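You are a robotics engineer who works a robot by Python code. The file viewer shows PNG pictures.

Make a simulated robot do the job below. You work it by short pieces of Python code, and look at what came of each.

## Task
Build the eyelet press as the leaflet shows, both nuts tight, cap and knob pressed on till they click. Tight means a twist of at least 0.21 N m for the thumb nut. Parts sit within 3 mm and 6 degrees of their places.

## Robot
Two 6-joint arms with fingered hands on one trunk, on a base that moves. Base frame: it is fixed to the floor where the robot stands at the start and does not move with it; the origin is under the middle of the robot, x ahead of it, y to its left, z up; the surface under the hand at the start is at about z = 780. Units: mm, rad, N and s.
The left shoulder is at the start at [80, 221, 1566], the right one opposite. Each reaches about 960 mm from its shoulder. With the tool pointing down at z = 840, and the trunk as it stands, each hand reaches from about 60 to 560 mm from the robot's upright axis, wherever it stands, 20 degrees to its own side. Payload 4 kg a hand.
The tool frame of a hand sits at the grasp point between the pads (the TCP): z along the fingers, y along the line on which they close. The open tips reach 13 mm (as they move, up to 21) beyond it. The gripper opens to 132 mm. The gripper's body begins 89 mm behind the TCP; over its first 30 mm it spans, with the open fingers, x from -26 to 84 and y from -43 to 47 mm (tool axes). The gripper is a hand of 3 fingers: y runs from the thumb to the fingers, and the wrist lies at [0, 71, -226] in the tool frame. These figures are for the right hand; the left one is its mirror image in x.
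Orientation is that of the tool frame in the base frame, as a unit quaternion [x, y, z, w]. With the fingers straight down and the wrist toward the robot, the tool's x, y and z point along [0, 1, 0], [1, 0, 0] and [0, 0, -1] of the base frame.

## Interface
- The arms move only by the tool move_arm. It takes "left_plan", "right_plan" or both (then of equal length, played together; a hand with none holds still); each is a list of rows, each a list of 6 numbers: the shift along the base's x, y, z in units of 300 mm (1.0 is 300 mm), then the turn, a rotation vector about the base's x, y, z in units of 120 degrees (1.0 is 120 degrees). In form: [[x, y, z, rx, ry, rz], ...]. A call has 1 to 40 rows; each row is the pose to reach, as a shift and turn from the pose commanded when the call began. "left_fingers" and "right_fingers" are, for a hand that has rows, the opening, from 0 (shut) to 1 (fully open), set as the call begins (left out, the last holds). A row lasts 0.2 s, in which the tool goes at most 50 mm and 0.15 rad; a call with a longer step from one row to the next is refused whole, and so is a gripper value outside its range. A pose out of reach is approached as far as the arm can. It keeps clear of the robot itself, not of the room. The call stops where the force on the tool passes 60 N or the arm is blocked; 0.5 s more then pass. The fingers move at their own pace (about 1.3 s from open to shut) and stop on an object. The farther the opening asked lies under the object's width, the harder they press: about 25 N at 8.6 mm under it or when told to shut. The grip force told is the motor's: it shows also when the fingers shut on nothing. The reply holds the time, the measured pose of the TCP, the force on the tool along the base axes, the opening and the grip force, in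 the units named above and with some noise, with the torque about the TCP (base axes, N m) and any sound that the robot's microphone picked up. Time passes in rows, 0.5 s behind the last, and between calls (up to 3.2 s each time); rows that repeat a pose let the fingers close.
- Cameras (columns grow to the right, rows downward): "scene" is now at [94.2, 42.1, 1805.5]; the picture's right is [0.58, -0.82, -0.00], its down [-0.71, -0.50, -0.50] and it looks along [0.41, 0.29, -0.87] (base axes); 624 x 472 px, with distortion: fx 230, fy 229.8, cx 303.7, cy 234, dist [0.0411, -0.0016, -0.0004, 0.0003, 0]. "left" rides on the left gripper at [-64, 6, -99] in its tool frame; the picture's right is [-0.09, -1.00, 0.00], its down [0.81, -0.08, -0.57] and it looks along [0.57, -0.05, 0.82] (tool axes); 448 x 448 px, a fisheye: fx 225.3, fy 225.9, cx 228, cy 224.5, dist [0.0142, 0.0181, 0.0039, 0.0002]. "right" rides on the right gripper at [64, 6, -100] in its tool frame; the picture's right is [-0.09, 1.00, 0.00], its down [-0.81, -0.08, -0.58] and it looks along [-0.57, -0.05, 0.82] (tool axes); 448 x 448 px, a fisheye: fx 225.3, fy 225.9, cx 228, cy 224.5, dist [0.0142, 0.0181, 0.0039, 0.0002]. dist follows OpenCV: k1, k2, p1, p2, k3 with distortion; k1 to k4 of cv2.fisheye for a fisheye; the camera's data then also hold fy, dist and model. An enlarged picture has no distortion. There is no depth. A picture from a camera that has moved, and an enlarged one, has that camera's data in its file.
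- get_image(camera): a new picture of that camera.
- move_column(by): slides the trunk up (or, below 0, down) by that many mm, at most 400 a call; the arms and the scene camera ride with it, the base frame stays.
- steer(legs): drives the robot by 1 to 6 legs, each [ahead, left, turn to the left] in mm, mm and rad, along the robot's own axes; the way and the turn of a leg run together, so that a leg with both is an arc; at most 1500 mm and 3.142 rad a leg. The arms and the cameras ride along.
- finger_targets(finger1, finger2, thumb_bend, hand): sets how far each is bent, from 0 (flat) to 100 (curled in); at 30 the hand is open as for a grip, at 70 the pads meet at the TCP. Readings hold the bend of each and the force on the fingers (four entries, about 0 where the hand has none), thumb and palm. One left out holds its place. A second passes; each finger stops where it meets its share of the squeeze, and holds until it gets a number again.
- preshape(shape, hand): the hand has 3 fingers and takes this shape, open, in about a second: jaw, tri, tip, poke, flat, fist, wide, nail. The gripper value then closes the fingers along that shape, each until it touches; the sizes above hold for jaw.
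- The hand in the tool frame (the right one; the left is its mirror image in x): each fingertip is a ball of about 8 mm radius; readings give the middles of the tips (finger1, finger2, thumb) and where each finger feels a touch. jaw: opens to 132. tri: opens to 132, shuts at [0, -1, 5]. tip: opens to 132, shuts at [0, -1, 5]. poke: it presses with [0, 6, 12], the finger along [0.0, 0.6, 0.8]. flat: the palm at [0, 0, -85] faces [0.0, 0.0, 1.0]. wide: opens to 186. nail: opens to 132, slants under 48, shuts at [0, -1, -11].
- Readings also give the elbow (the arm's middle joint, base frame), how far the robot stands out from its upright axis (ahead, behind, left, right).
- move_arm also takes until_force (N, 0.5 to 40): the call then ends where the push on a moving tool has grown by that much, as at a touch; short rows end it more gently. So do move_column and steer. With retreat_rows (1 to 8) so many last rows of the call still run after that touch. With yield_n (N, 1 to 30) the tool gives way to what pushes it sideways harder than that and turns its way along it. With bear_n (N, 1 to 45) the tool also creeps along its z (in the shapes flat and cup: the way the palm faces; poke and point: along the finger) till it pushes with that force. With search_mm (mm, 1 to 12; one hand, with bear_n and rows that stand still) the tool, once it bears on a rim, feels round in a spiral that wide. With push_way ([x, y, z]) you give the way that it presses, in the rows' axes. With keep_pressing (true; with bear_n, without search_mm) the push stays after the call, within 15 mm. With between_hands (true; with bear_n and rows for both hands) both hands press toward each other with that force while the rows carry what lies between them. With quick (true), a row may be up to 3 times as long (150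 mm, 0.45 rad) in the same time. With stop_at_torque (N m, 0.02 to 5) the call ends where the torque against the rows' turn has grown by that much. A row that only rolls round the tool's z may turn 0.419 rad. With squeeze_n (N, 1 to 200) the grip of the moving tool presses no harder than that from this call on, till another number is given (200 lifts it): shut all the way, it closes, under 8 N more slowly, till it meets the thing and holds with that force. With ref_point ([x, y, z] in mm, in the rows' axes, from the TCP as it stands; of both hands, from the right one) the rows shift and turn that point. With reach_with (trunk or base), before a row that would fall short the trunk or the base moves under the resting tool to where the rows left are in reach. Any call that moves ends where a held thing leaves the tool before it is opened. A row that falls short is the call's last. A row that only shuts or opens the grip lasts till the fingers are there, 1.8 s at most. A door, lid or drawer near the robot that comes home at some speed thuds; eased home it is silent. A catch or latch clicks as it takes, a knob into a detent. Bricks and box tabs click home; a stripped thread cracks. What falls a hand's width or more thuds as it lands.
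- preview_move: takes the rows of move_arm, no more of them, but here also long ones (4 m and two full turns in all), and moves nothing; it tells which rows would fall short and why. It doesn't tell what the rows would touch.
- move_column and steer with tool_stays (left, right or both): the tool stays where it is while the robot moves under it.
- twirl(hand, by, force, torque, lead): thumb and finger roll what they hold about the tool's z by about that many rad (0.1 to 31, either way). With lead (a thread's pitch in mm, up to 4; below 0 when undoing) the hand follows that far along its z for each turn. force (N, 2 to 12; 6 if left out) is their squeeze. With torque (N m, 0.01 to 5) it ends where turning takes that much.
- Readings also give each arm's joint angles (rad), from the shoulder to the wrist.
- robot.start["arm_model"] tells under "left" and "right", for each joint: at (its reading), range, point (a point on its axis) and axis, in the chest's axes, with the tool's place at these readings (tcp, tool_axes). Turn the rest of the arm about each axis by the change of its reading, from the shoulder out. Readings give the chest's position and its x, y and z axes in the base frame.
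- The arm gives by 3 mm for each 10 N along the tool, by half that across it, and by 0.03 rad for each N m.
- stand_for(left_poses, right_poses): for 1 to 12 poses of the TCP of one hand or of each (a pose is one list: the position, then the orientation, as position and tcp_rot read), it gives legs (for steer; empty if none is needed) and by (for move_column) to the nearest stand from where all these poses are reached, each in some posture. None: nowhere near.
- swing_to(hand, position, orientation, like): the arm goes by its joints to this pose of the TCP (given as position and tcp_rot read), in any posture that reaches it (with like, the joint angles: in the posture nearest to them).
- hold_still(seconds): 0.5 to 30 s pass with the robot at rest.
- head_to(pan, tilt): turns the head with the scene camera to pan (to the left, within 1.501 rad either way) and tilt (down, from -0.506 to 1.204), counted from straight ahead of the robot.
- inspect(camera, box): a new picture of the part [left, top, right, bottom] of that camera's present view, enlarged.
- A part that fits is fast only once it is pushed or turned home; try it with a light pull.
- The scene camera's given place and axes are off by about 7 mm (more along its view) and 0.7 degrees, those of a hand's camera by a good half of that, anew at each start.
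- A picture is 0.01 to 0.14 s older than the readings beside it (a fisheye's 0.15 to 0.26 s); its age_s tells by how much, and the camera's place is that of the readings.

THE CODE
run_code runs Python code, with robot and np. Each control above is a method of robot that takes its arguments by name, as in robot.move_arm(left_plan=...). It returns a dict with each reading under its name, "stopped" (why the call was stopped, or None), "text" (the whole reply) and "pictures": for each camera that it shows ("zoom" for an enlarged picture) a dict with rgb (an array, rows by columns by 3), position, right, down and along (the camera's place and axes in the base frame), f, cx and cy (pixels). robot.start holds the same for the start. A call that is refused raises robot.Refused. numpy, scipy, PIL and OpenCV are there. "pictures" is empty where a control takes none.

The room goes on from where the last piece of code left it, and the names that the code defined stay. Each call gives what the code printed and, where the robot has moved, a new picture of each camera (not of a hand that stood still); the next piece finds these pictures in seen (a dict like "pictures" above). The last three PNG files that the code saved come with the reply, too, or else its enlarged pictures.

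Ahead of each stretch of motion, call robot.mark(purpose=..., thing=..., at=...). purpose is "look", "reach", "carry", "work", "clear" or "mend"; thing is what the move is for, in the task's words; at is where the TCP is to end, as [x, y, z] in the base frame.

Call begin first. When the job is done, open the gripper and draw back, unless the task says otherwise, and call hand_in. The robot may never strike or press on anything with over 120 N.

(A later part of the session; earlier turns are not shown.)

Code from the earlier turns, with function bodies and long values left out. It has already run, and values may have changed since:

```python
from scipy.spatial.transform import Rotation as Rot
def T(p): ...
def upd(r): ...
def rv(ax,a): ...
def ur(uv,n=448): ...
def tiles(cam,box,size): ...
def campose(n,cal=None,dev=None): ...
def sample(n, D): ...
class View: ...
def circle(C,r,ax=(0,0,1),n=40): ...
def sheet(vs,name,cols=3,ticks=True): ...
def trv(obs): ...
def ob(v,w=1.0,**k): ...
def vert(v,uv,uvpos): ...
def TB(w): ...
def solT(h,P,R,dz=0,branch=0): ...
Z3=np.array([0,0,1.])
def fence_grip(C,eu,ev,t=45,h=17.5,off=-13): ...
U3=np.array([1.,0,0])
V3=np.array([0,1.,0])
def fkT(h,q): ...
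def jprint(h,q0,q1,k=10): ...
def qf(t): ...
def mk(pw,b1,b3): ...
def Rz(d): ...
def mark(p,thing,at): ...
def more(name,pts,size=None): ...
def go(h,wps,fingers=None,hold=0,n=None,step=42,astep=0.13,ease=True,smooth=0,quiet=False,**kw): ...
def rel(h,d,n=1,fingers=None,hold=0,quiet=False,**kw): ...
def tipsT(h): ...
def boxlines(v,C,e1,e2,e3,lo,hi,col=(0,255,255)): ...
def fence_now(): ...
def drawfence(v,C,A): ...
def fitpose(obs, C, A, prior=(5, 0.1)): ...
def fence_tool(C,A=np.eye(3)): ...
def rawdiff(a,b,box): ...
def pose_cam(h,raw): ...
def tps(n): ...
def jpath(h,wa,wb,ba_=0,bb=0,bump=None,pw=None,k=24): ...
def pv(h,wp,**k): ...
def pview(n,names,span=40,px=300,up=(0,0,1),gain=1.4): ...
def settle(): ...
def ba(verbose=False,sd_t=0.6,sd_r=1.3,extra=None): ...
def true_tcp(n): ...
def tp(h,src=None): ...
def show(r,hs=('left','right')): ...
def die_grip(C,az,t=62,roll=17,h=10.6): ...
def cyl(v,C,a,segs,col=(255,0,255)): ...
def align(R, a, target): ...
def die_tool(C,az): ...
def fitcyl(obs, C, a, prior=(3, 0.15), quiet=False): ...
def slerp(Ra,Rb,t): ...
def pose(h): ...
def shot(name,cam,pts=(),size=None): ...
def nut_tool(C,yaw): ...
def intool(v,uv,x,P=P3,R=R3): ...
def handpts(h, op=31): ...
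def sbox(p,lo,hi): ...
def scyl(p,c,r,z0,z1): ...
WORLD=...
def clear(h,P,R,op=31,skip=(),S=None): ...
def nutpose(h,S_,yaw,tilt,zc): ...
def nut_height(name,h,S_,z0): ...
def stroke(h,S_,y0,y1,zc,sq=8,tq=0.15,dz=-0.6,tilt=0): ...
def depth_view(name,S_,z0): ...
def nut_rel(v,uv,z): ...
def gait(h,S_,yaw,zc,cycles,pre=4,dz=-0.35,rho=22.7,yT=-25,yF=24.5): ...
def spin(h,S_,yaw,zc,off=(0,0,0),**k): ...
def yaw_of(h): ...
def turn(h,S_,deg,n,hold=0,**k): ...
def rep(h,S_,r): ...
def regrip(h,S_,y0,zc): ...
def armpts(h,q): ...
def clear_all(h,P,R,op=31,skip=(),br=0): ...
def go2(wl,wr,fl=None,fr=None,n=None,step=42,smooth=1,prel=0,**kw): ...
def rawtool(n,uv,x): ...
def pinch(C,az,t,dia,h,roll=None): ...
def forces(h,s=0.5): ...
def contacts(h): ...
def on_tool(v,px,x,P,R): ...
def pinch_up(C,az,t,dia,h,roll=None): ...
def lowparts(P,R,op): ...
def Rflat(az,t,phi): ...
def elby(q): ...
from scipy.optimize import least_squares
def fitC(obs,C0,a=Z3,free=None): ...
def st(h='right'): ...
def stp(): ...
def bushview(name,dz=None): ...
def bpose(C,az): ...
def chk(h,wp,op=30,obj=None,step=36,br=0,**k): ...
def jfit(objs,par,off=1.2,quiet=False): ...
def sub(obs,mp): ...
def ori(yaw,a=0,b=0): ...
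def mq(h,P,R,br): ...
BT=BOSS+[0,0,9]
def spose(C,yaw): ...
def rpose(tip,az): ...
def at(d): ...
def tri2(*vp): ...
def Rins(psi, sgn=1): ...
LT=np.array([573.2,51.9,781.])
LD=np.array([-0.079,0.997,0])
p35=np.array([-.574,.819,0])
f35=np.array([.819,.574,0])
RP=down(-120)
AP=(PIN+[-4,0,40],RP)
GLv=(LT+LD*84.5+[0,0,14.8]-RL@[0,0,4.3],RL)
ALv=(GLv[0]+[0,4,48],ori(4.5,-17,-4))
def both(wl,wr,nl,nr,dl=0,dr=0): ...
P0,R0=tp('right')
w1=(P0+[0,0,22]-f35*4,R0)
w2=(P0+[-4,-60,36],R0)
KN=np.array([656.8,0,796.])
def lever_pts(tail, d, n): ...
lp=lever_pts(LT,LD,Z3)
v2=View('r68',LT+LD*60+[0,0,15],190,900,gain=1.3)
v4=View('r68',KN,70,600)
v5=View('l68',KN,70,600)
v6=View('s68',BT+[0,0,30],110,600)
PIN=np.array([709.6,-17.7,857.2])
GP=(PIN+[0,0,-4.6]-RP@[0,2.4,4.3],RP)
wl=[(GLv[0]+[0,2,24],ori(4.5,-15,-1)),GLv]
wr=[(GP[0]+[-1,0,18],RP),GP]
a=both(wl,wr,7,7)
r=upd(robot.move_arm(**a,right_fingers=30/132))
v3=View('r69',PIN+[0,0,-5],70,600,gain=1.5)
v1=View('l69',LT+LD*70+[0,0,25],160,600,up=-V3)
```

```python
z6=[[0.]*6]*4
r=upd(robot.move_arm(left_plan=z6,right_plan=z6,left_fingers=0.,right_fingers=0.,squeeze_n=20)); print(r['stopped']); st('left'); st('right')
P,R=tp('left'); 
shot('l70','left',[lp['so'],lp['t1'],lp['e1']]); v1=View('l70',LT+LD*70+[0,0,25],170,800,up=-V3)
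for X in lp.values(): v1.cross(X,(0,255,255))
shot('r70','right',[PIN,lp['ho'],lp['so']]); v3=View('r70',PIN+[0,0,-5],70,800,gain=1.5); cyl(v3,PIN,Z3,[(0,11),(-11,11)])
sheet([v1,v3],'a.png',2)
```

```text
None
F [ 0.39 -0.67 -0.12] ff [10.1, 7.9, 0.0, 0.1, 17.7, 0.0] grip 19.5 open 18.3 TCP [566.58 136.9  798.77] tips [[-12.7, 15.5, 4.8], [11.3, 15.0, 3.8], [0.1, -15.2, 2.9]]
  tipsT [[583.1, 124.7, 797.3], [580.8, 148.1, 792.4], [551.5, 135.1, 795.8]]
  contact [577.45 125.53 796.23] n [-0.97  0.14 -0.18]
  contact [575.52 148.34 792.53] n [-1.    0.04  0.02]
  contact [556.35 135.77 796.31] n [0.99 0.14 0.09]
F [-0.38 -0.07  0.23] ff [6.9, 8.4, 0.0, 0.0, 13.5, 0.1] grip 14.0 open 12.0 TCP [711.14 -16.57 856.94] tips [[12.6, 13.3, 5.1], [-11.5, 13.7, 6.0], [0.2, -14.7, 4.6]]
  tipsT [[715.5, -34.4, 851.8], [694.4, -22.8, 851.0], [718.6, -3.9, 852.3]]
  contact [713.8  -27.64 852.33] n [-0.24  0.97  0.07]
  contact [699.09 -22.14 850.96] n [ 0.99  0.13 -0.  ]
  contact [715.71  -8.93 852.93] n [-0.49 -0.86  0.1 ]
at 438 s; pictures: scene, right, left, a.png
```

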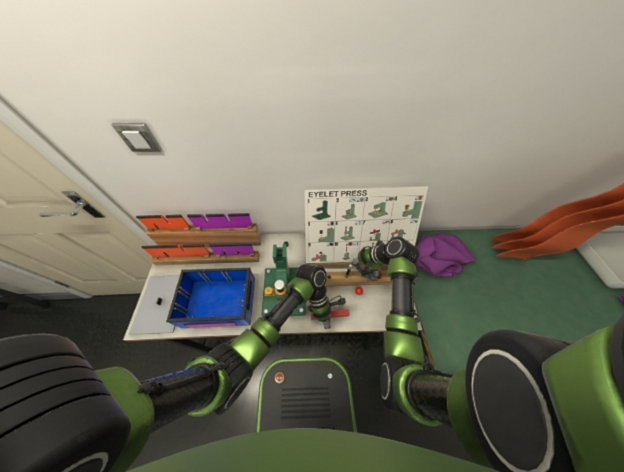

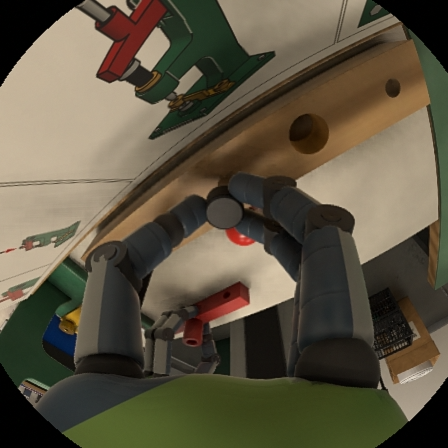

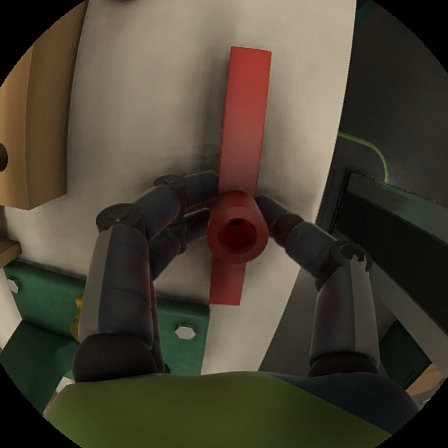

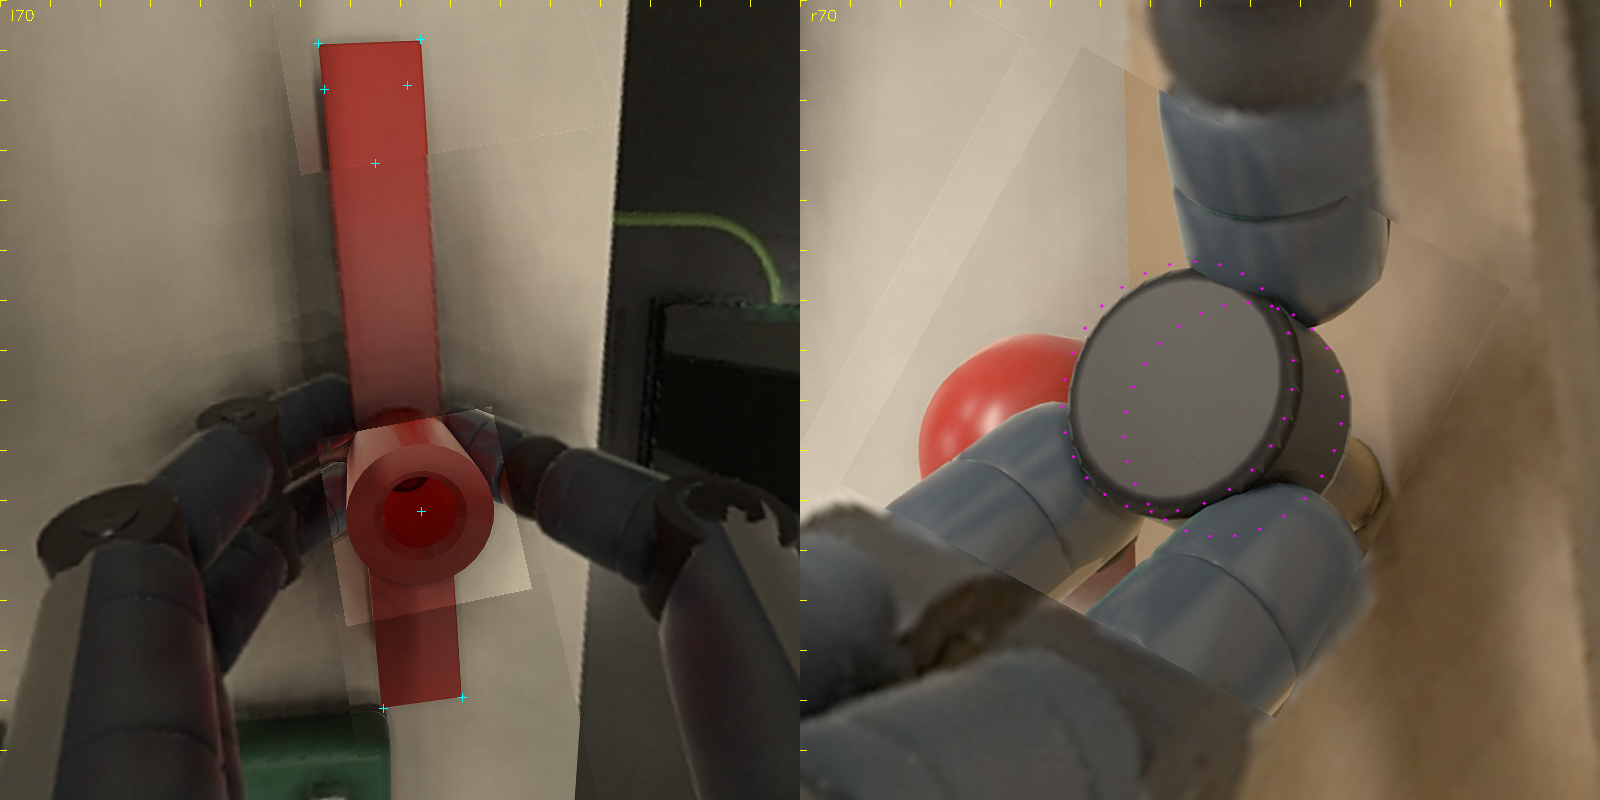

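```python
P,R=tp('left'); RL0=R; LVt=(R.T@(LT-P),R.T@LD,R.T@Z3)
def lpose(grip,turn,ta=0,tb=0):   # grip: the point under the socket on the lever's bottom; turn about z from the table pose
    R=Rz(turn)@RL0@rv([0,1,0],np.radians(ta))@rv([1,0,0],np.radians(tb)); return np.array(grip,float)-R@(LVt[0]+LVt[1]*84.5),R
g0=LT+LD*84.5; TURN=180-np.degrees(np.arctan2(LD[1],LD[0])); print(TURN)
EL=lpose([697.5-84.5,302.7,996],TURN)
wl=[lpose(g0+[0,0,15],0),lpose(g0+[0,3,60],3,-3,-4),lpose([570,165,920],22,-6,-6),lpose([582,215,990],50,-5,-3),lpose([600,275,1012],76,-1,0),lpose([608,300,1003],TURN-1),EL]
OL=np.array([np.r_[LVt[0]+LVt[1]*s+LVt[2]*11,13] for s in np.linspace(8,139,9)])
WORLD.pop('lever',None)
chk('left',wl,op=18,obj=OL)
P,R=tp('right'); PNt=(R.T@(PIN-P),R.T@(-Z3)); RP0=R
def ppose(head,psi,dirn=V3):
    R=align(Rins(psi),PNt[1],dirn); return np.array(head,float)-R@PNt[0],R
EP=ppose([724.5,185,999.5],-112)
wr=[(P+[0,0,20],R),(P+[0,0,50],R),(P+[-6,-2,100],slerp(R,EP[1],.08)),(np.array([706,30,1010.]),slerp(R,EP[1],.4)),(np.array([716,110,1015.]),slerp(R,EP[1],.78)),EP]
OP=np.array([np.r_[PNt[0]+PNt[1]*s,6] for s in (20,40,60,68)]); WORLD.pop('pin',None)
chk('right',wr,op=12,obj=OP)
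```

```text
85.46947943389723
[566. 137. 818.] 0.14 (20.4, 'table') (16.6, 'table') (-177, array([-0.67,  0.07,  0.  ,  1.44,  0.64, -1.86,  0.74]))
[565. 140. 852.] 0.14 (54.9, 'table') (48.5, 'table') (-193, array([-0.67,  0.  ,  0.  ,  1.62,  0.66, -1.87,  0.81]))
[566. 148. 881.] 0.15 (77.7, 'spring') (76.6, 'table') (-207, array([-0.66, -0.05,  0.  ,  1.76,  0.68, -1.86,  0.93]))
[567. 157. 909.] 0.17 (76.9, 'boss') (81.6, 'boss') (-218, array([-0.64, -0.1 ,  0.  ,  1.89,  0.69, -1.83,  1.05]))
[567. 166. 937.] 0.2 (72.5, 'spring') (79.6, 'boss') (-227, array([-0.63, -0.14,  0.  ,  2.01,  0.7 , -1.81,  1.18]))
[570. 179. 955.] 0.22 (57.9, 'spring') (75.7, 'boss') (-232, array([-0.61, -0.17,  0.  ,  2.09,  0.7 , -1.79,  1.29]))
[574. 192. 974.] 0.23 (47.2, 'spring') (76.3, 'boss') (-235, array([-0.58, -0.18,  0.  ,  2.16,  0.7 , -1.78,  1.4 ]))
[577. 205. 992.] 0.24 (44.8, 'spring') (72.4, 'spring') (-238, array([-0.56, -0.2 ,  0.  ,  2.23,  0.69, -1.76,  1.52]))
[ 580.  218. 1008.] 0.26 (42.8, 'spring') (63.7, 'spring') (-239, array([-0.53, -0.21,  0.  ,  2.28,  0.68, -1.75,  1.63]))
[ 586.  234. 1015.] 0.25 (34.1, 'spring') (49.9, 'spring') (-240, array([-0.49, -0.22,  0.  ,  2.32,  0.67, -1.73,  1.71]))
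[ 591.  251. 1021.] 0.22 (29.7, 'spring') (36.9, 'spring') (-239, array([-0.45, -0.23,  0.  ,  2.34,  0.65, -1.72,  1.79]))
[ 596.  267. 1027.] 0.2 (26.9, 'spring') (27.1, 'spring') (-238, array([-0.4 , -0.23,  0.  ,  2.37,  0.64, -1.71,  1.88]))
[ 603.  286. 1026.] 0.19 (22.8, 'spring') (12.5, 'fork') (-238, array([-0.35, -0.24,  0.  ,  2.38,  0.61, -1.68,  1.94]))
[ 607.  299. 1021.] 0.19 (18.4, 'spring') (7.3, 'fork') (-238, array([-0.32, -0.26,  0.  ,  2.37,  0.59, -1.65,  1.97]))
[ 612.  303. 1014.] 0.21 (10.9, 'spring') (2.0, 'fork') (-238, array([-0.31, -0.26,  0.  ,  2.35,  0.59, -1.63,  1.96]))
15 every row is in reach
[711. -17. 876.] 0.51 (14.7, 'rod') (-17.1, 'rack') (-230, array([ 0.23, -0.03,  0.  ,  1.74,  0.67, -1.5 ,  1.88]))
[711. -17. 910.] 0.43 (20.7, 'rod') (17.0, 'rack') (-231, array([ 0.24, -0.02,  0.  ,  1.83,  0.67, -1.58,  1.95]))
[707. -18. 944.] 0.33 (38.7, 'rod') (39.5, 'leaflet') (-236, array([ 0.29,  0.01,  0.  ,  1.88,  0.75, -1.68,  2.03]))
[705. -12. 964.] 0.28 (46.0, 'rod') (35.5, 'rod') (-240, array([ 0.32,  0.03,  0.  ,  1.89,  0.84, -1.73,  2.12]))
[705.  -1. 976.] 0.27 (49.9, 'rod') (18.1, 'rod') (-244, array([ 0.34,  0.05,  0.  ,  1.87,  0.94, -1.73,  2.21]))
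[706.  10. 989.] 0.28 (58.1, 'rod') (4.1, 'rod') (-247, array([ 0.36,  0.07,  0.  ,  1.85,  1.03, -1.73,  2.29]))
[ 706.   22. 1001.] 0.29 (62.4, 'rod') (14.7, 'rod') (-249, array([ 0.38,  0.08,  0.  ,  1.83,  1.12, -1.72,  2.37]))
[ 706.   34. 1010.] 0.32 (65.3, 'rod') (33.9, 'rod') (-250, array([ 0.39,  0.08,  0.  ,  1.8 ,  1.2 , -1.69,  2.44]))
[ 708.   49. 1011.] 0.37 (61.2, 'leaflet') (51.6, 'rod') (-249, array([ 0.39,  0.07,  0.  ,  1.76,  1.28, -1.64,  2.48]))
[ 710.   65. 1012.] 0.43 (55.9, 'leaflet') (69.1, 'rod') (-247, array([ 0.39,  0.06,  0.  ,  1.71,  1.36, -1.58,  2.52]))
[ 712.   80. 1013.] 0.46 (51.0, 'leaflet') (82.9, 'rod') (-244, array([ 0.37,  0.04,  0.  ,  1.66,  1.43, -1.52,  2.54]))
[ 714.   95. 1014.] 0.44 (46.6, 'leaflet') (94.2, 'rod') (-241, array([ 0.36,  0.02,  0.  ,  1.62,  1.52, -1.46,  2.56]))
[ 716.  111. 1015.] 0.43 (42.5, 'leaflet') (95.7, 'leaflet') (-238, array([ 0.34,  0.01,  0.  ,  1.57,  1.6 , -1.4 ,  2.57]))
[ 720.  136. 1010.] 0.45 (34.8, 'leaflet') (72.5, 'fork') (-233, array([ 0.28, -0.01,  0.  ,  1.51,  1.7 , -1.31,  2.55]))
[ 723.  161. 1004.] 0.49 (24.2, 'rod') (46.0, 'fork') (-230, array([ 0.21, -0.02,  0.  ,  1.44,  1.83, -1.22,  2.51]))
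[ 725.  178. 1001.] 0.53 (23.2, 'rod') (29.3, 'fork') (-228, array([ 0.16, -0.03,  0.  ,  1.39,  1.92, -1.17,  2.47]))
[726. 185. 999.] 0.55 (21.7, 'leaflet') (21.7, 'fork') (-227, array([ 0.14, -0.03,  0.  ,  1.36,  1.96, -1.14,  2.45]))
17 every row is in reach
at 438 s; pictures: scene
```

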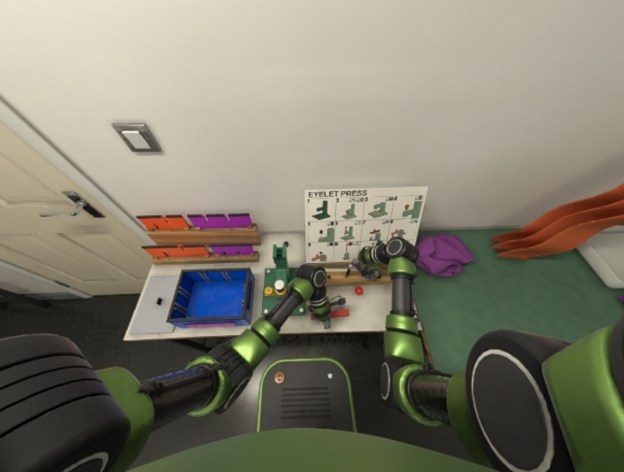

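```python
EL=lpose([694-84.5,302.7,996],TURN)
wl=[lpose(g0+[0,0,15],0),lpose(g0+[0,3,60],3,-3,-4),lpose([570,165,920],22,-6,-6),lpose([582,215,990],50,-5,-3),lpose([597,275,1012],76,-1,0),lpose([604,300,1003],TURN-1),EL]
wr=[(P+[0,0,12],R),(P+[0,0,30],R),(P+[0,0,55],R),(P+[-4,-2,115],slerp(R,EP[1],.08)),(np.array([706,25,1030.]),slerp(R,EP[1],.42)),(np.array([716,110,1025.]),slerp(R,EP[1],.8)),EP]
a=both(wl,wr,21,24,dr=2)
for k in ('right_plan',): print(np.round([T(np.array(x[:3])*300) for x in a[k][:8]],1).tolist())
mark('carry','red lever',EL[0])
r=upd(robot.move_arm(**a)); show(r); settle()
```

```text
26 every row is in reach
left_plan max step 24.0
right_plan max step 27.3
[[0.0, 0.0, 0.0], [0.0, 0.0, 0.0], [0.0, -0.0, 18.1], [-0.2, -0.1, 42.3], [-1.2, -0.6, 69.6], [-2.6, -0.8, 95.2], [-3.8, 1.4, 114.7], [-4.2, 6.6, 126.4]]
t 444.2 stopped None
left T [ 610.56  303.43 1014.83] (read [ 610.56  303.78 1016.3 ] ) y [0. 1. 0.] z [ 0.24  0.   -0.97] F [ 0.23  0.66 -6.3 ] M [-0.01  0.09  0.01] open 18.3 grip 19.8 ff [8.8, 8.9, 0.0, 0.0, 17.8, 0.0] touch [[-10.8, 10.0, 4.9], [11.7, 10.0, 4.5], [0.0, -10.0, 3.6]] q [-0.31 -0.27  0.    2.37  0.59 -1.64  1.97]
right T [727.01 186.12 999.95] (read [ 727.22  187.09 1000.7 ] ) y [-0.93  0.   -0.37] z [ 0.  1. -0.] F [-0.57  0.2  -0.9 ] M [-0.01 -0.01 -0.02] open 11.5 grip 20.3 ff [11.4, 11.7, 0.0, 0.0, 18.9, 0.1] touch [[7.8, 8.6, 4.9], [-7.5, 9.8, 4.8], [0.4, -8.8, 4.1]] q [ 0.14 -0.04  0.    1.38  1.96 -1.14  2.46]
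at 445 s; pictures: scene, right, left
```

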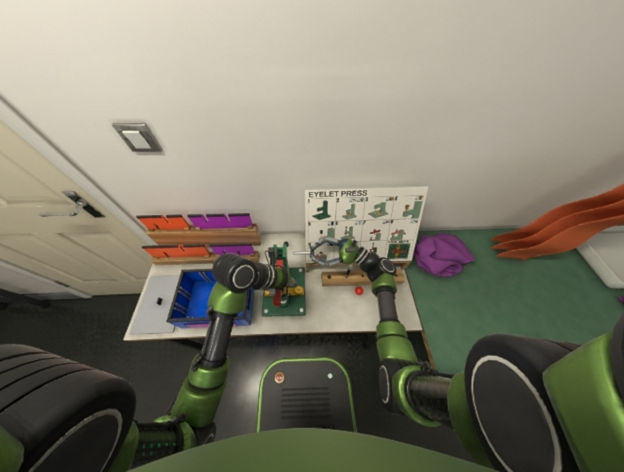

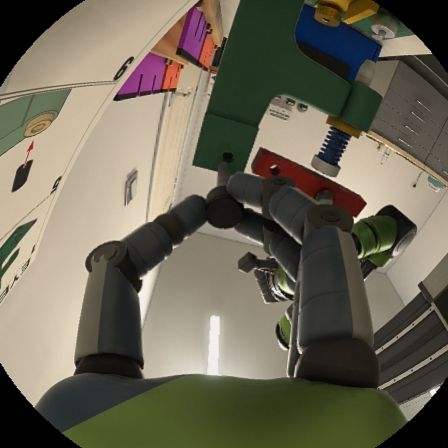

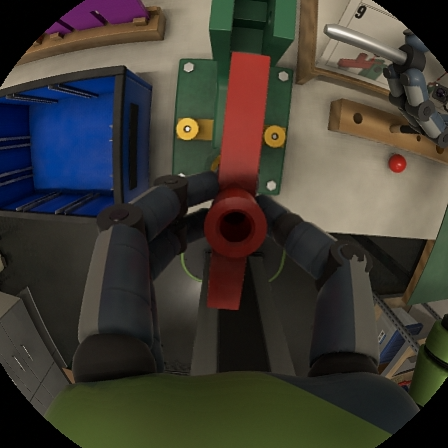

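```python
def lever_now():
    P,R=tp('left'); return P+R@LVt[0],R@LVt[1],R@LVt[2]
def wire(v,tail,d,n,col=(0,255,255)):
    s=np.cross(n,d)
    for a_,b_,c_ in [(0,9.8,22),(0,-9.8,22),(146.7,9.8,22),(146.7,-9.8,22),(0,9.8,0),(0,-9.8,0),(146.7,9.8,0),(146.7,-9.8,0),(84.5,0,51)]: v.cross(tail+d*a_+s*b_+n*c_,col)
    for b_ in (9.8,-9.8): v.circ(tail+d*19.3+n*11+s*b_,5.3,s,col)
FKP=[[704.6,313.4,1016.4],[704.6,291.9,1016.4],[753,313.4,1016.4],[753,291.9,1016.4],[704.6,281,1016.4],[704.6,324.6,1016.4],[743.7,313.4,996.5],[743.7,291.9,996.5],[728,291.9,988.2],[728,313.4,988.2]]
tl,d,n=lever_now(); print(tl,d,n)
shot('l71','left',[tl+n*22,[735,302.7,1005],tl+d*146+n*22,tl+d*84+n*51,[724,240,1000]]); shot('r71','right',[tl+d*10+n*11,[724.5,281,999.5],[619,295,990],tl+d*140+n*11])
v1=View('l71',tl+d*10+n*22,130,800,up=U3,gain=1.3); v2=View('r71',tl+d*45+n*5,230,800,gain=1.8)
for v in (v1,v2):
    wire(v,tl,d,n)
    for X in FKP: v.cross(X)
v2.circ(np.array([724.5,281,999.5]),5.3,V3,(255,0,255)); cyl(v2,[619,303.2,988],Z3,[(0,16),(-12.3,16)])
sheet([v1,v2],'a.png',2)
```

```text
[696.05 302.7  995.98] [-1.    0.01  0.01] [0.01 0.   1.  ]
at 445 s; pictures: a.png
```

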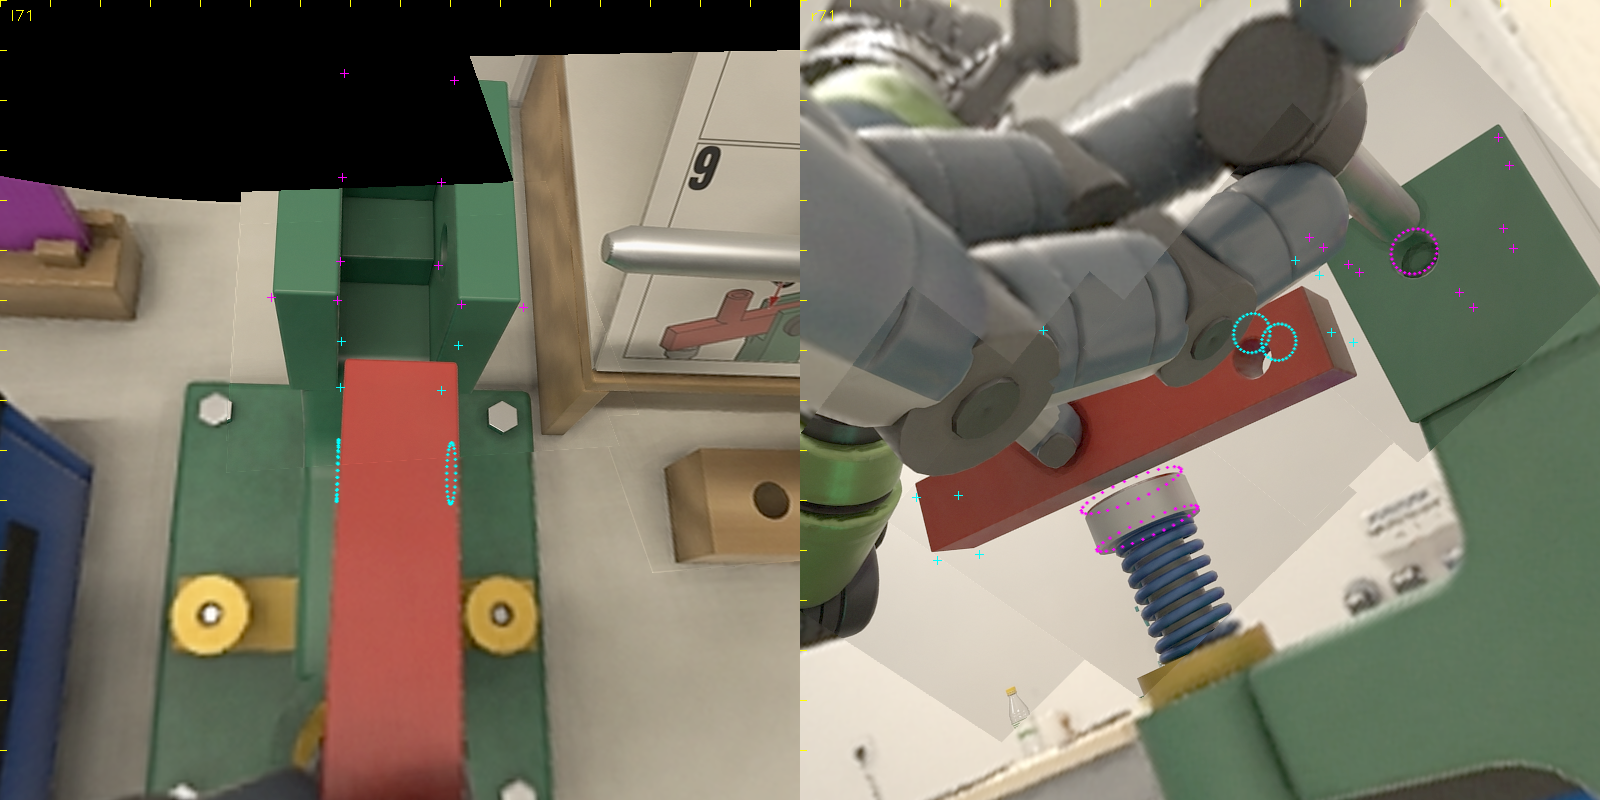

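```python
def fitlever(obs,tl,d,n,refs=()):
    # obs: (view,(along,side,up),pixel); refs: (view,known point,pixel) fix each view's own shift
    vs_=sorted({o[0].n for o in obs})
    def un(x):
        Q=Rot.from_rotvec(x[3:6]).as_matrix(); return tl+x[:3],Q@d,Q@n
    def res(x):
        t_,d_,n_=un(x); s_=np.cross(n_,d_); out=[]
        for v,m,p in list(obs)+list(refs):
            X=(t_+d_*m[0]+s_*m[1]+n_*m[2]) if m[0]<400 else np.array(m,float); X=X+x[6+3*vs_.index(v.n):][:3]
            out+=list((v.pr(X)[0]-p)*np.linalg.norm(X-v.ray(p)[0])/v.f/.3)
        return np.r_[out,x[:3]/10,x[3:6]/.2,x[6:]/1.2]
    s=least_squares(res,np.zeros(6+3*len(vs_)),x_scale=[1]*3+[.02]*3+[1]*3*len(vs_),loss='soft_l1'); t_,d_,n_=un(s.x)
    print('tail',t_,'d',d_*57.3,'n',n_*57.3,'shifts',s.x[6:],'res',np.round(s.fun[:-len(s.x)],1)); return t_,d_,n_
print(np.cross(n,d))
obs=[(v1,(0,-9.8,22),(345,360)),(v1,(0,9.8,22),(457,363)),(v2,(0,9.8,22),(502,287)),(v2,(0,9.8,0),(532,368)),(v2,(0,-9.8,0),(557,375)),(v2,(146.7,9.8,0),(132,551)),(v2,(146.7,9.8,22),(116,484)),(v2,(146.7,-9.8,0),(173,548)),(v2,(19.3,9.8,11),(451,358))]
v3=View('l71',tl+d*115+n*25,110,600,up=U3,gain=1.5); wire(v3,tl,d,n); sheet([v3],'a.png',1)
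refs=[(v1,FKP[0],(339,293)),(v1,FKP[1],(458,298)),(v1,FKP[4],(520,299)),(v1,FKP[5],(274,290)),(v1,FKP[8],(434,260)),(v2,[753.3,281,1016.4],(699,125)),(v2,[724.5,281,999.5],(616,254))]
t_,d_,n_=fitlever(obs,tl,d,n,refs)
```

```text
[-0.01 -1.    0.  ]
tail [692.45 300.58 988.68] d [-57.03   1.7    5.35] n [ 5.43  2.84 56.97] shifts [ 1.79  0.13 -0.97  0.45 -0.   -1.4 ] res [ 0.7 -0.3 -0.5  0.1  0.2  1.9 -0.7 -2.  -0.5  0.1 -1.8 -0.4  0.1  3.1  0.8 -0.6  1.6 -0.1 -1.4 -0.1  0.8 -0.3  0.1  0.5 -1.5  0.3  1.8 -0.  -1.4 -1.1  1.6  0.7]
at 445 s; pictures: a.png
```

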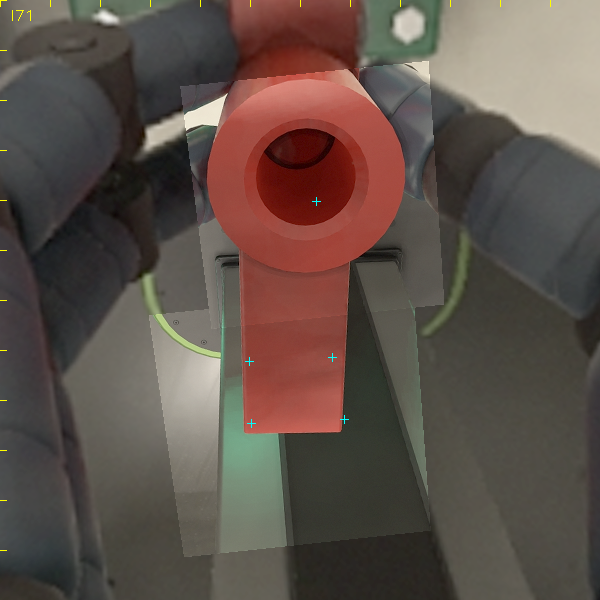

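```python
obs+=[(v3,(84.5,0,51),(306,177)),(v3,(146.7,-9.8,22),(244,432)),(v3,(146.7,9.8,22),(342,432))]
t_,d_,n_=fitlever(obs,tl,d,n,refs)
print('at grip',t_+d_*84.5,'free end',t_+d_*146.7,'tail top',t_+n_*22)
```

```text
tail [692.42 300.72 988.64] d [-57.05   1.28   5.27] n [ 5.32  2.22 57.01] shifts [ 1.74  0.11 -0.8   0.3   1.18 -1.03] res [ 1.  -0.1 -0.1  0.3  0.7  2.2  0.  -2.  -0.6 -0.4 -1.7 -0.3 -0.5  3.3  0.3 -1.1  2.3 -0.  -0.6  0.1  0.4  0.3 -1.4 -0.5 -1.3 -0.2  0.9 -0.4  0.4  0.4 -1.4  0.2  1.9 -0.2 -2.  -0.4  1.4  0.8]
at grip [608.28 302.6  996.42] free end [ 546.36  303.99 1002.14] tail top [ 694.46  301.57 1010.53]
at 445 s; pictures: none, as the robot has not moved
```

```python
P,R=tp('left'); sh=np.array([1.0,0.1,-0.9]); LVt=(R.T@(t_+sh-P),R.T@d_,R.T@n_)
def lp2(tail,pitch=0):
    Q=rv([0,1,0],np.radians(pitch)); A_=np.column_stack([LVt[1],np.cross(LVt[2],LVt[1]),LVt[2]]); B_=Q@np.column_stack([-U3,-V3,Z3]); R=B_@A_.T
    return np.array(tail,float)+sh-R@LVt[0],R
E1=lp2([700.5,302.7,996.5]); print(mq('left',*E1,0))
mark('carry','red lever',lp2([743,302.7,988])[0])
r=go('left',[E1],n=3,hold=2); settle()
tl,d,n=lever_now(); print(tl,d,n)
shot('l72','left',[tl+n*22,[725,302.7,1005],tl+d*146+n*22,tl+d*84+n*51]); shot('r72','right',[tl+d*10+n*11,[724.5,281,999.5],tl+d*140+n*11])
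v1=View('l72',tl+d*10+n*22,100,700,up=U3,gain=1.3); v2=View('r72',tl+d*45+n*5,230,700,gain=1.8); v3=View('l72',tl+d*115+n*25,110,700,up=U3,gain=1.5)
for v in (v1,v2,v3):
    wire(v,tl,d,n)
    for X in FKP: v.cross(X)
sheet([v1,v2,v3],'a.png',3)
```

```text
(np.float64(0.1945456248523012), array([-0.37, -0.29,  0.  ,  2.37,  0.49, -1.54,  1.95]))
t 445.7 stopped None
left T [ 615.86  303.3  1015.52] (read [ 615.8   303.62 1015.6 ] ) y [-0.02  1.    0.04] z [ 0.33  0.05 -0.94] F [-0.59  0.42 -5.1 ] M [-0.01  0.07  0.01] open 18.3 grip 20.5 ff [8.8, 8.9, 0.0, 0.0, 17.9, 0.0] touch [[-11.6, 9.7, 5.7], [12.5, 10.1, 3.9], [0.9, -10.1, 2.6]] q [-0.38 -0.3   0.    2.39  0.49 -1.53  1.96]
[700.51 303.68 996.97] [-1.   -0.   -0.01] [-0.01  0.    1.  ]
at 446 s; pictures: scene, left
```

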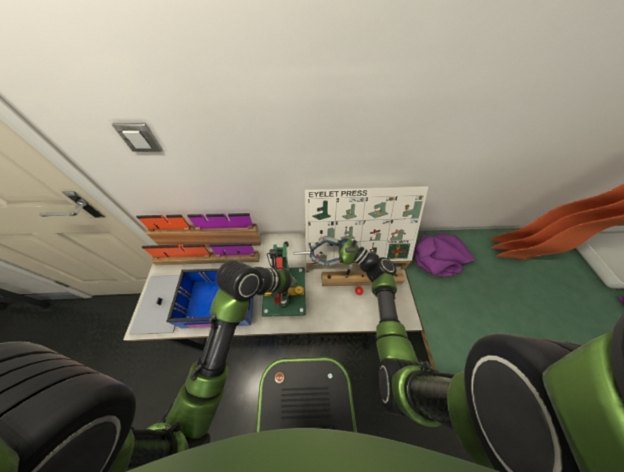

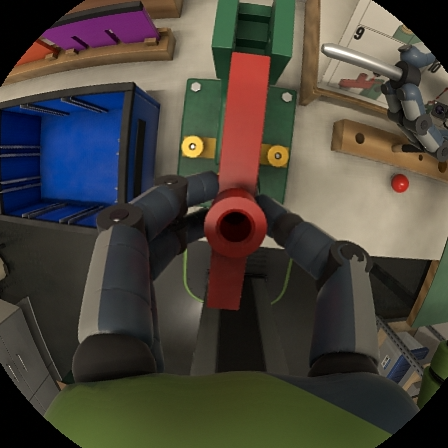

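```python
sheet([v1,v2,v3],'c.png',3)
```

```text
at 446 s; pictures: none, as the robot has not moved
```

```python
import os
print(os.getcwd(),[(f,os.path.getsize(f)) for f in os.listdir('.') if f.endswith('png')])
sheet([v1,v2],'a.png',2); sheet([v3],'b.png',1)
```

```text
/workdir/runs/start0 [('a.png', 1368750), ('c.png', 1368750), ('b.png', 1175353)]
at 446 s; pictures: a.png, b.png
```

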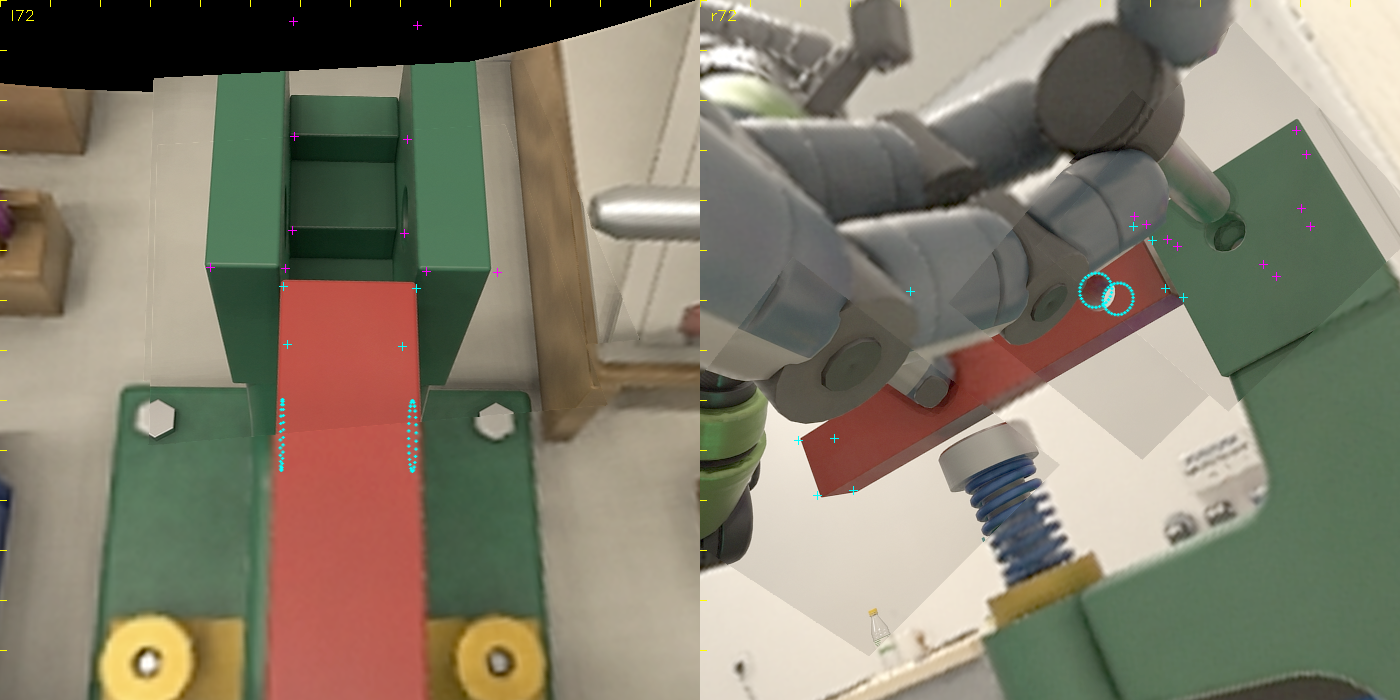

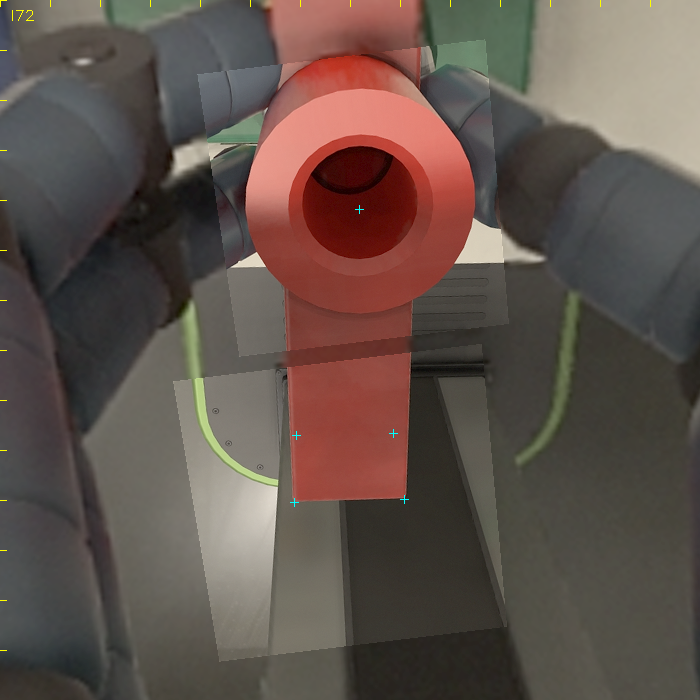

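```python
r=rel('left',[38.5,0,-1.5],n=8,until_force=5,yield_n=2)
if r['stopped'] is None:
    r=rel('left',[0.5,0,-11],n=8,until_force=5.5)
forces('left')
tl,d,n=lever_now(); print(tl,d,n)
shot('l73','left',[tl+n*22,[700,302.7,1005]]); shot('r73','right',[[724.5,281,999.5],[619,295,990]])
v1=View('l73',[725,302.7,1005],90,700,up=U3,gain=1.4); v2=View('r73',[675,290,995],170,700,gain=1.8); v3=View('r73',[724.5,281,999.5],40,700,gain=2.5)
for v in (v1,v2): wire(v,tl,d,n)
sheet([v1,v2],'a.png',2); sheet([v3],'b.png',1)
```

```text
t 448.3 stopped None
left T [ 653.03  302.37 1013.35] (read [ 652.5   302.09 1013.6 ] ) y [-0.02  1.    0.04] z [ 0.33  0.05 -0.94] F [-0.26 -0.12 -6.  ] M [-0.03  0.04 -0.01] open 18.3 grip 20.1 ff [8.9, 8.5, 0.1, 0.1, 17.7, 0.0] touch [[-10.6, 10.1, 5.1], [12.4, 10.1, 3.6], [0.5, -10.6, 2.2]] q [-0.33 -0.2   0.    2.3   0.51 -1.56  1.93]
t 450.6 stopped stopped in row 8 (left hand): the force on the tool changed by as much as was asked; the commanded pose now lies on the row's line, as far along as the tool got
left T [ 655.46  301.33 1005.97] (read [ 655.54  300.81 1006.1 ] ) y [-0.02  1.    0.04] z [ 0.33  0.05 -0.94] F [-1.2 -0.1 -3.9] M [-0.03  0.01  0.01] open 18.5 grip 20.0 ff [9.4, 8.7, 0.0, 0.0, 18.1, 0.1] touch [[-12.2, 10.6, 5.1], [11.9, 9.8, 4.2], [-0.1, -10.3, 3.2]] q [-0.33 -0.21  0.    2.29  0.51 -1.54  1.91]
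F [-0.16 -0.05 -3.71] [9.4, 8.7, 0.0, 0.0, 18.0, 0.0] 18.5 20.0 [ 655.53  301.31 1005.96]
[740.26 301.52 987.45] [-1.   -0.   -0.01] [-0.01  0.    1.  ]
at 451 s; pictures: scene, left, a.png, b.png
```

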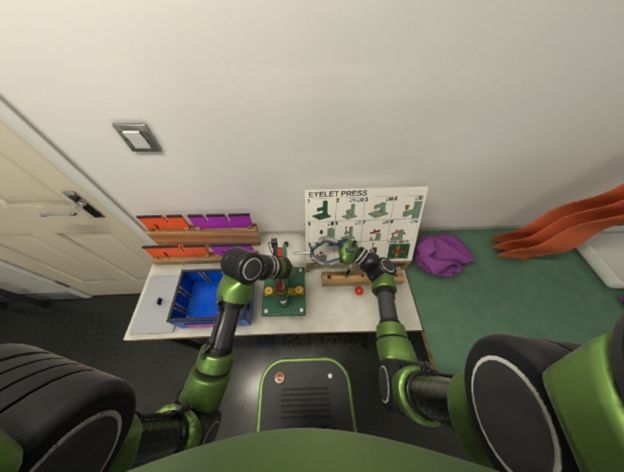

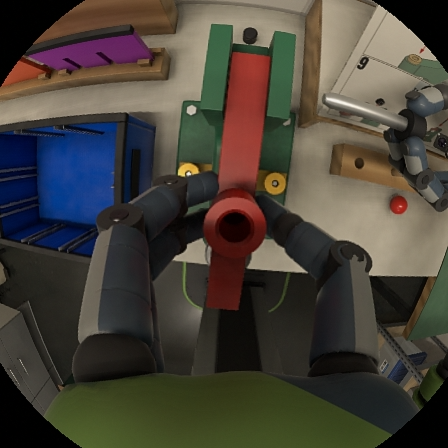

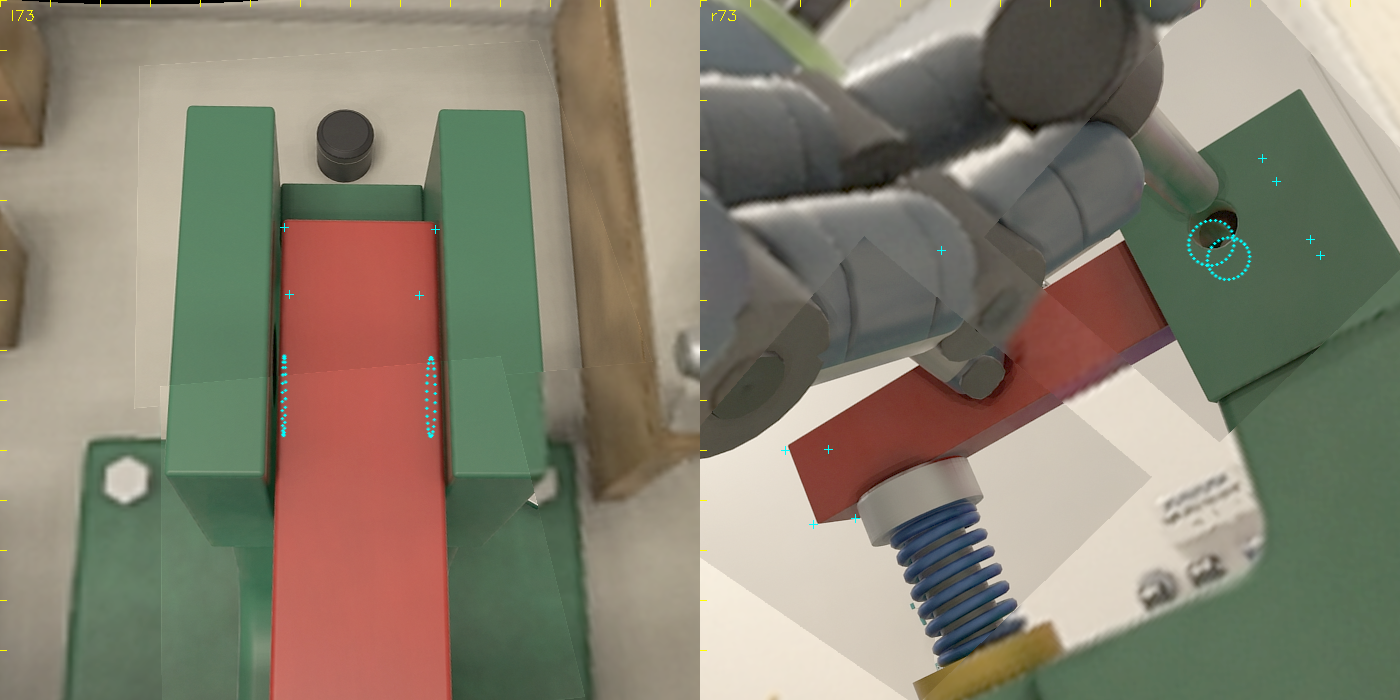

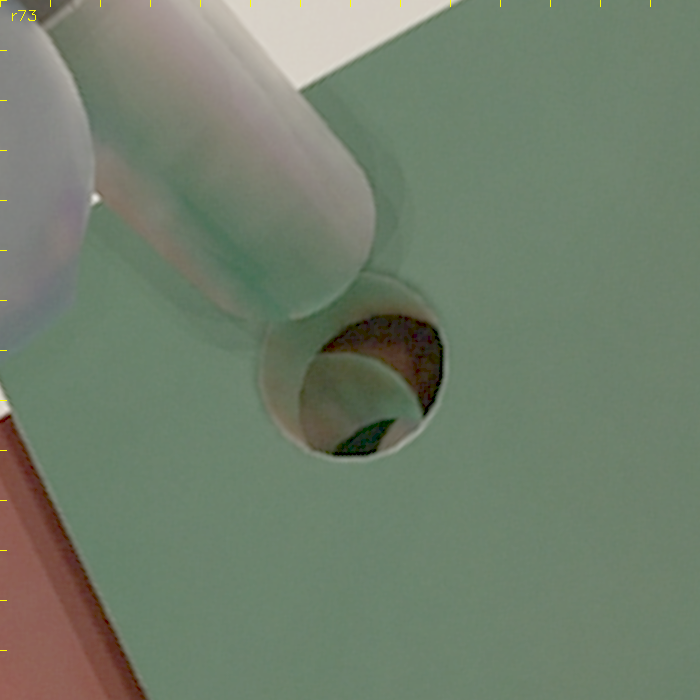

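```python
r=rel('left',[6,0.6,-0.5],n=6,until_force=6); forces('left')
tl,d,n=lever_now(); print(tl,d,n)
shot('l74','left',[tl+n*22,[724,250,1000]]); shot('r74','right',[[724.5,281,999.5],[619,295,990],tp('right')[0]])
v1=View('l74',[725,270,1005],130,700,up=U3,gain=1.4); v3=View('r74',[724.5,281,999.5],40,700,gain=2.5)
for vv in (281,291.9): v3.circ(np.array([724.5,vv,999.5]),5.5,V3,(255,0,255))
sheet([v1,v3],'a.png',2)
```

```text
t 452.7 stopped None
left T [ 659.96  303.89 1006.54] (read [ 659.37  304.44 1007.3 ] ) y [-0.02  1.    0.04] z [ 0.33  0.05 -0.94] F [-3.48  0.06 -4.3 ] M [0.02 0.06 0.02] open 18.5 grip 19.8 ff [9.3, 8.7, 0.0, 0.0, 18.2, 0.0] touch [[-10.9, 10.7, 5.1], [11.6, 10.4, 3.8], [0.0, -8.9, 2.9]] q [-0.32 -0.2   0.    2.27  0.52 -1.55  1.91]
F [-3.46 -0.31 -4.4 ] [9.3, 8.6, 0.0, 0.0, 18.3, 0.0] 18.5 20.3 [ 660.03  303.74 1006.54]
[744.7  303.93 987.75] [-1. -0. -0.] [-0.  0.  1.]
at 453 s; pictures: scene, left, a.png
```

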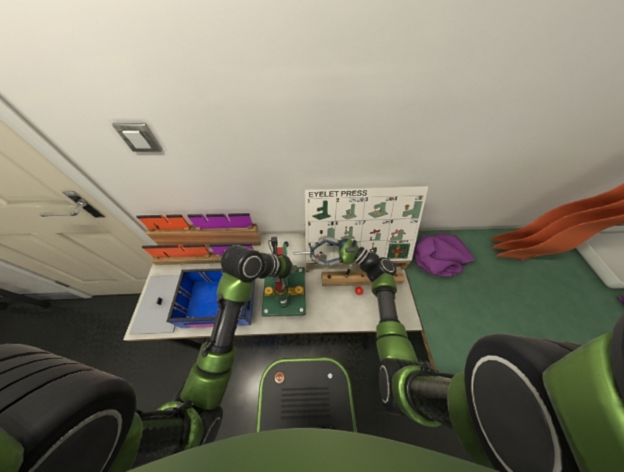

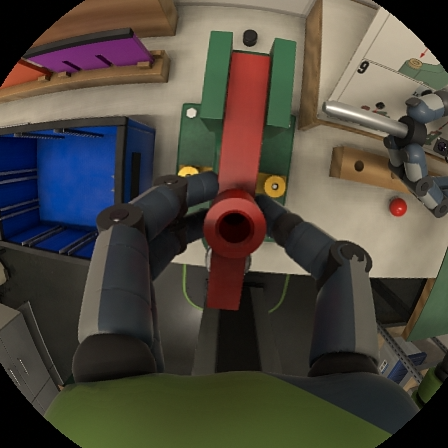

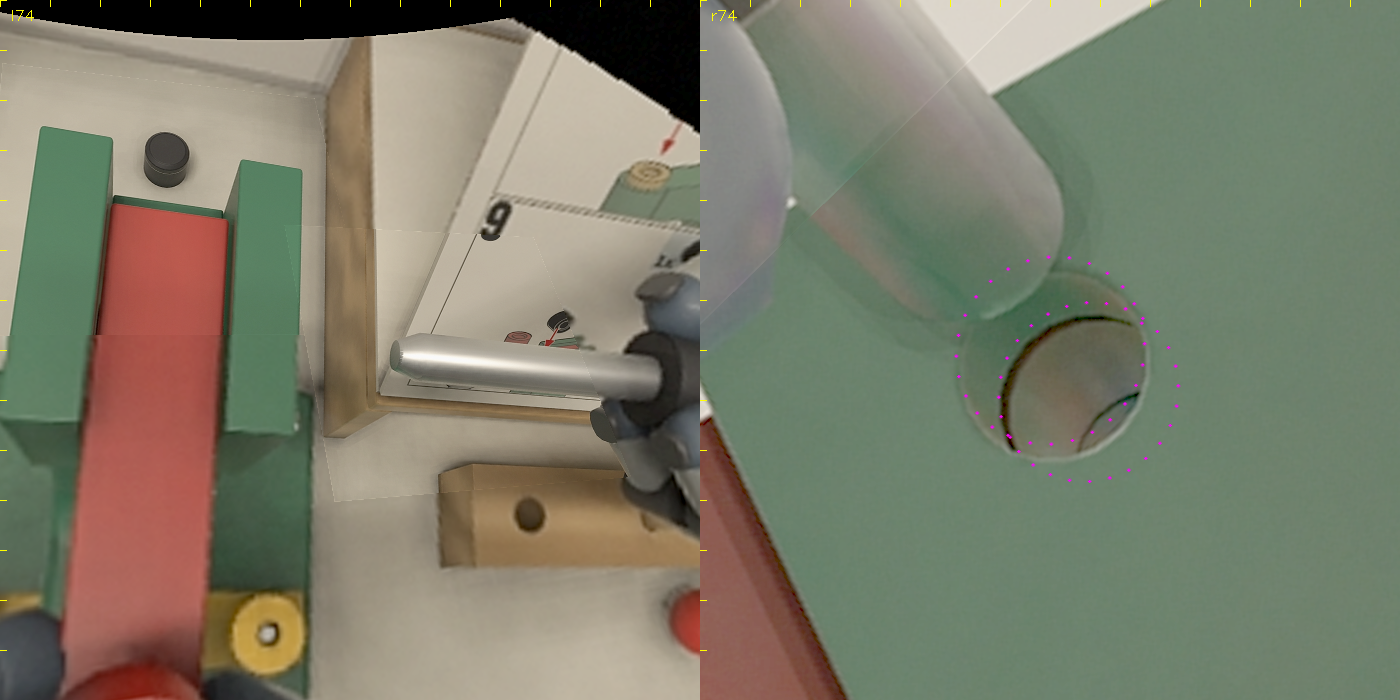

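```python
P,R=tp('right'); hd=P+R@PNt[0]; ax=R@PNt[1]; print(hd,ax)
v4=View('l74',hd+ax*45,90,800,up=U3,gain=1.3); v5=View('r74',hd+ax*25,60,800,gain=2.2)
for v in (v4,v5): cyl(v,hd,ax,[(0,11),(11,11),(40,5),(70,5),(76,3)])
sheet([v4,v5],'a.png',2)
```

```text
[ 724.83  185.74 1000.13] [ 0.  1. -0.]
at 453 s; pictures: a.png
```

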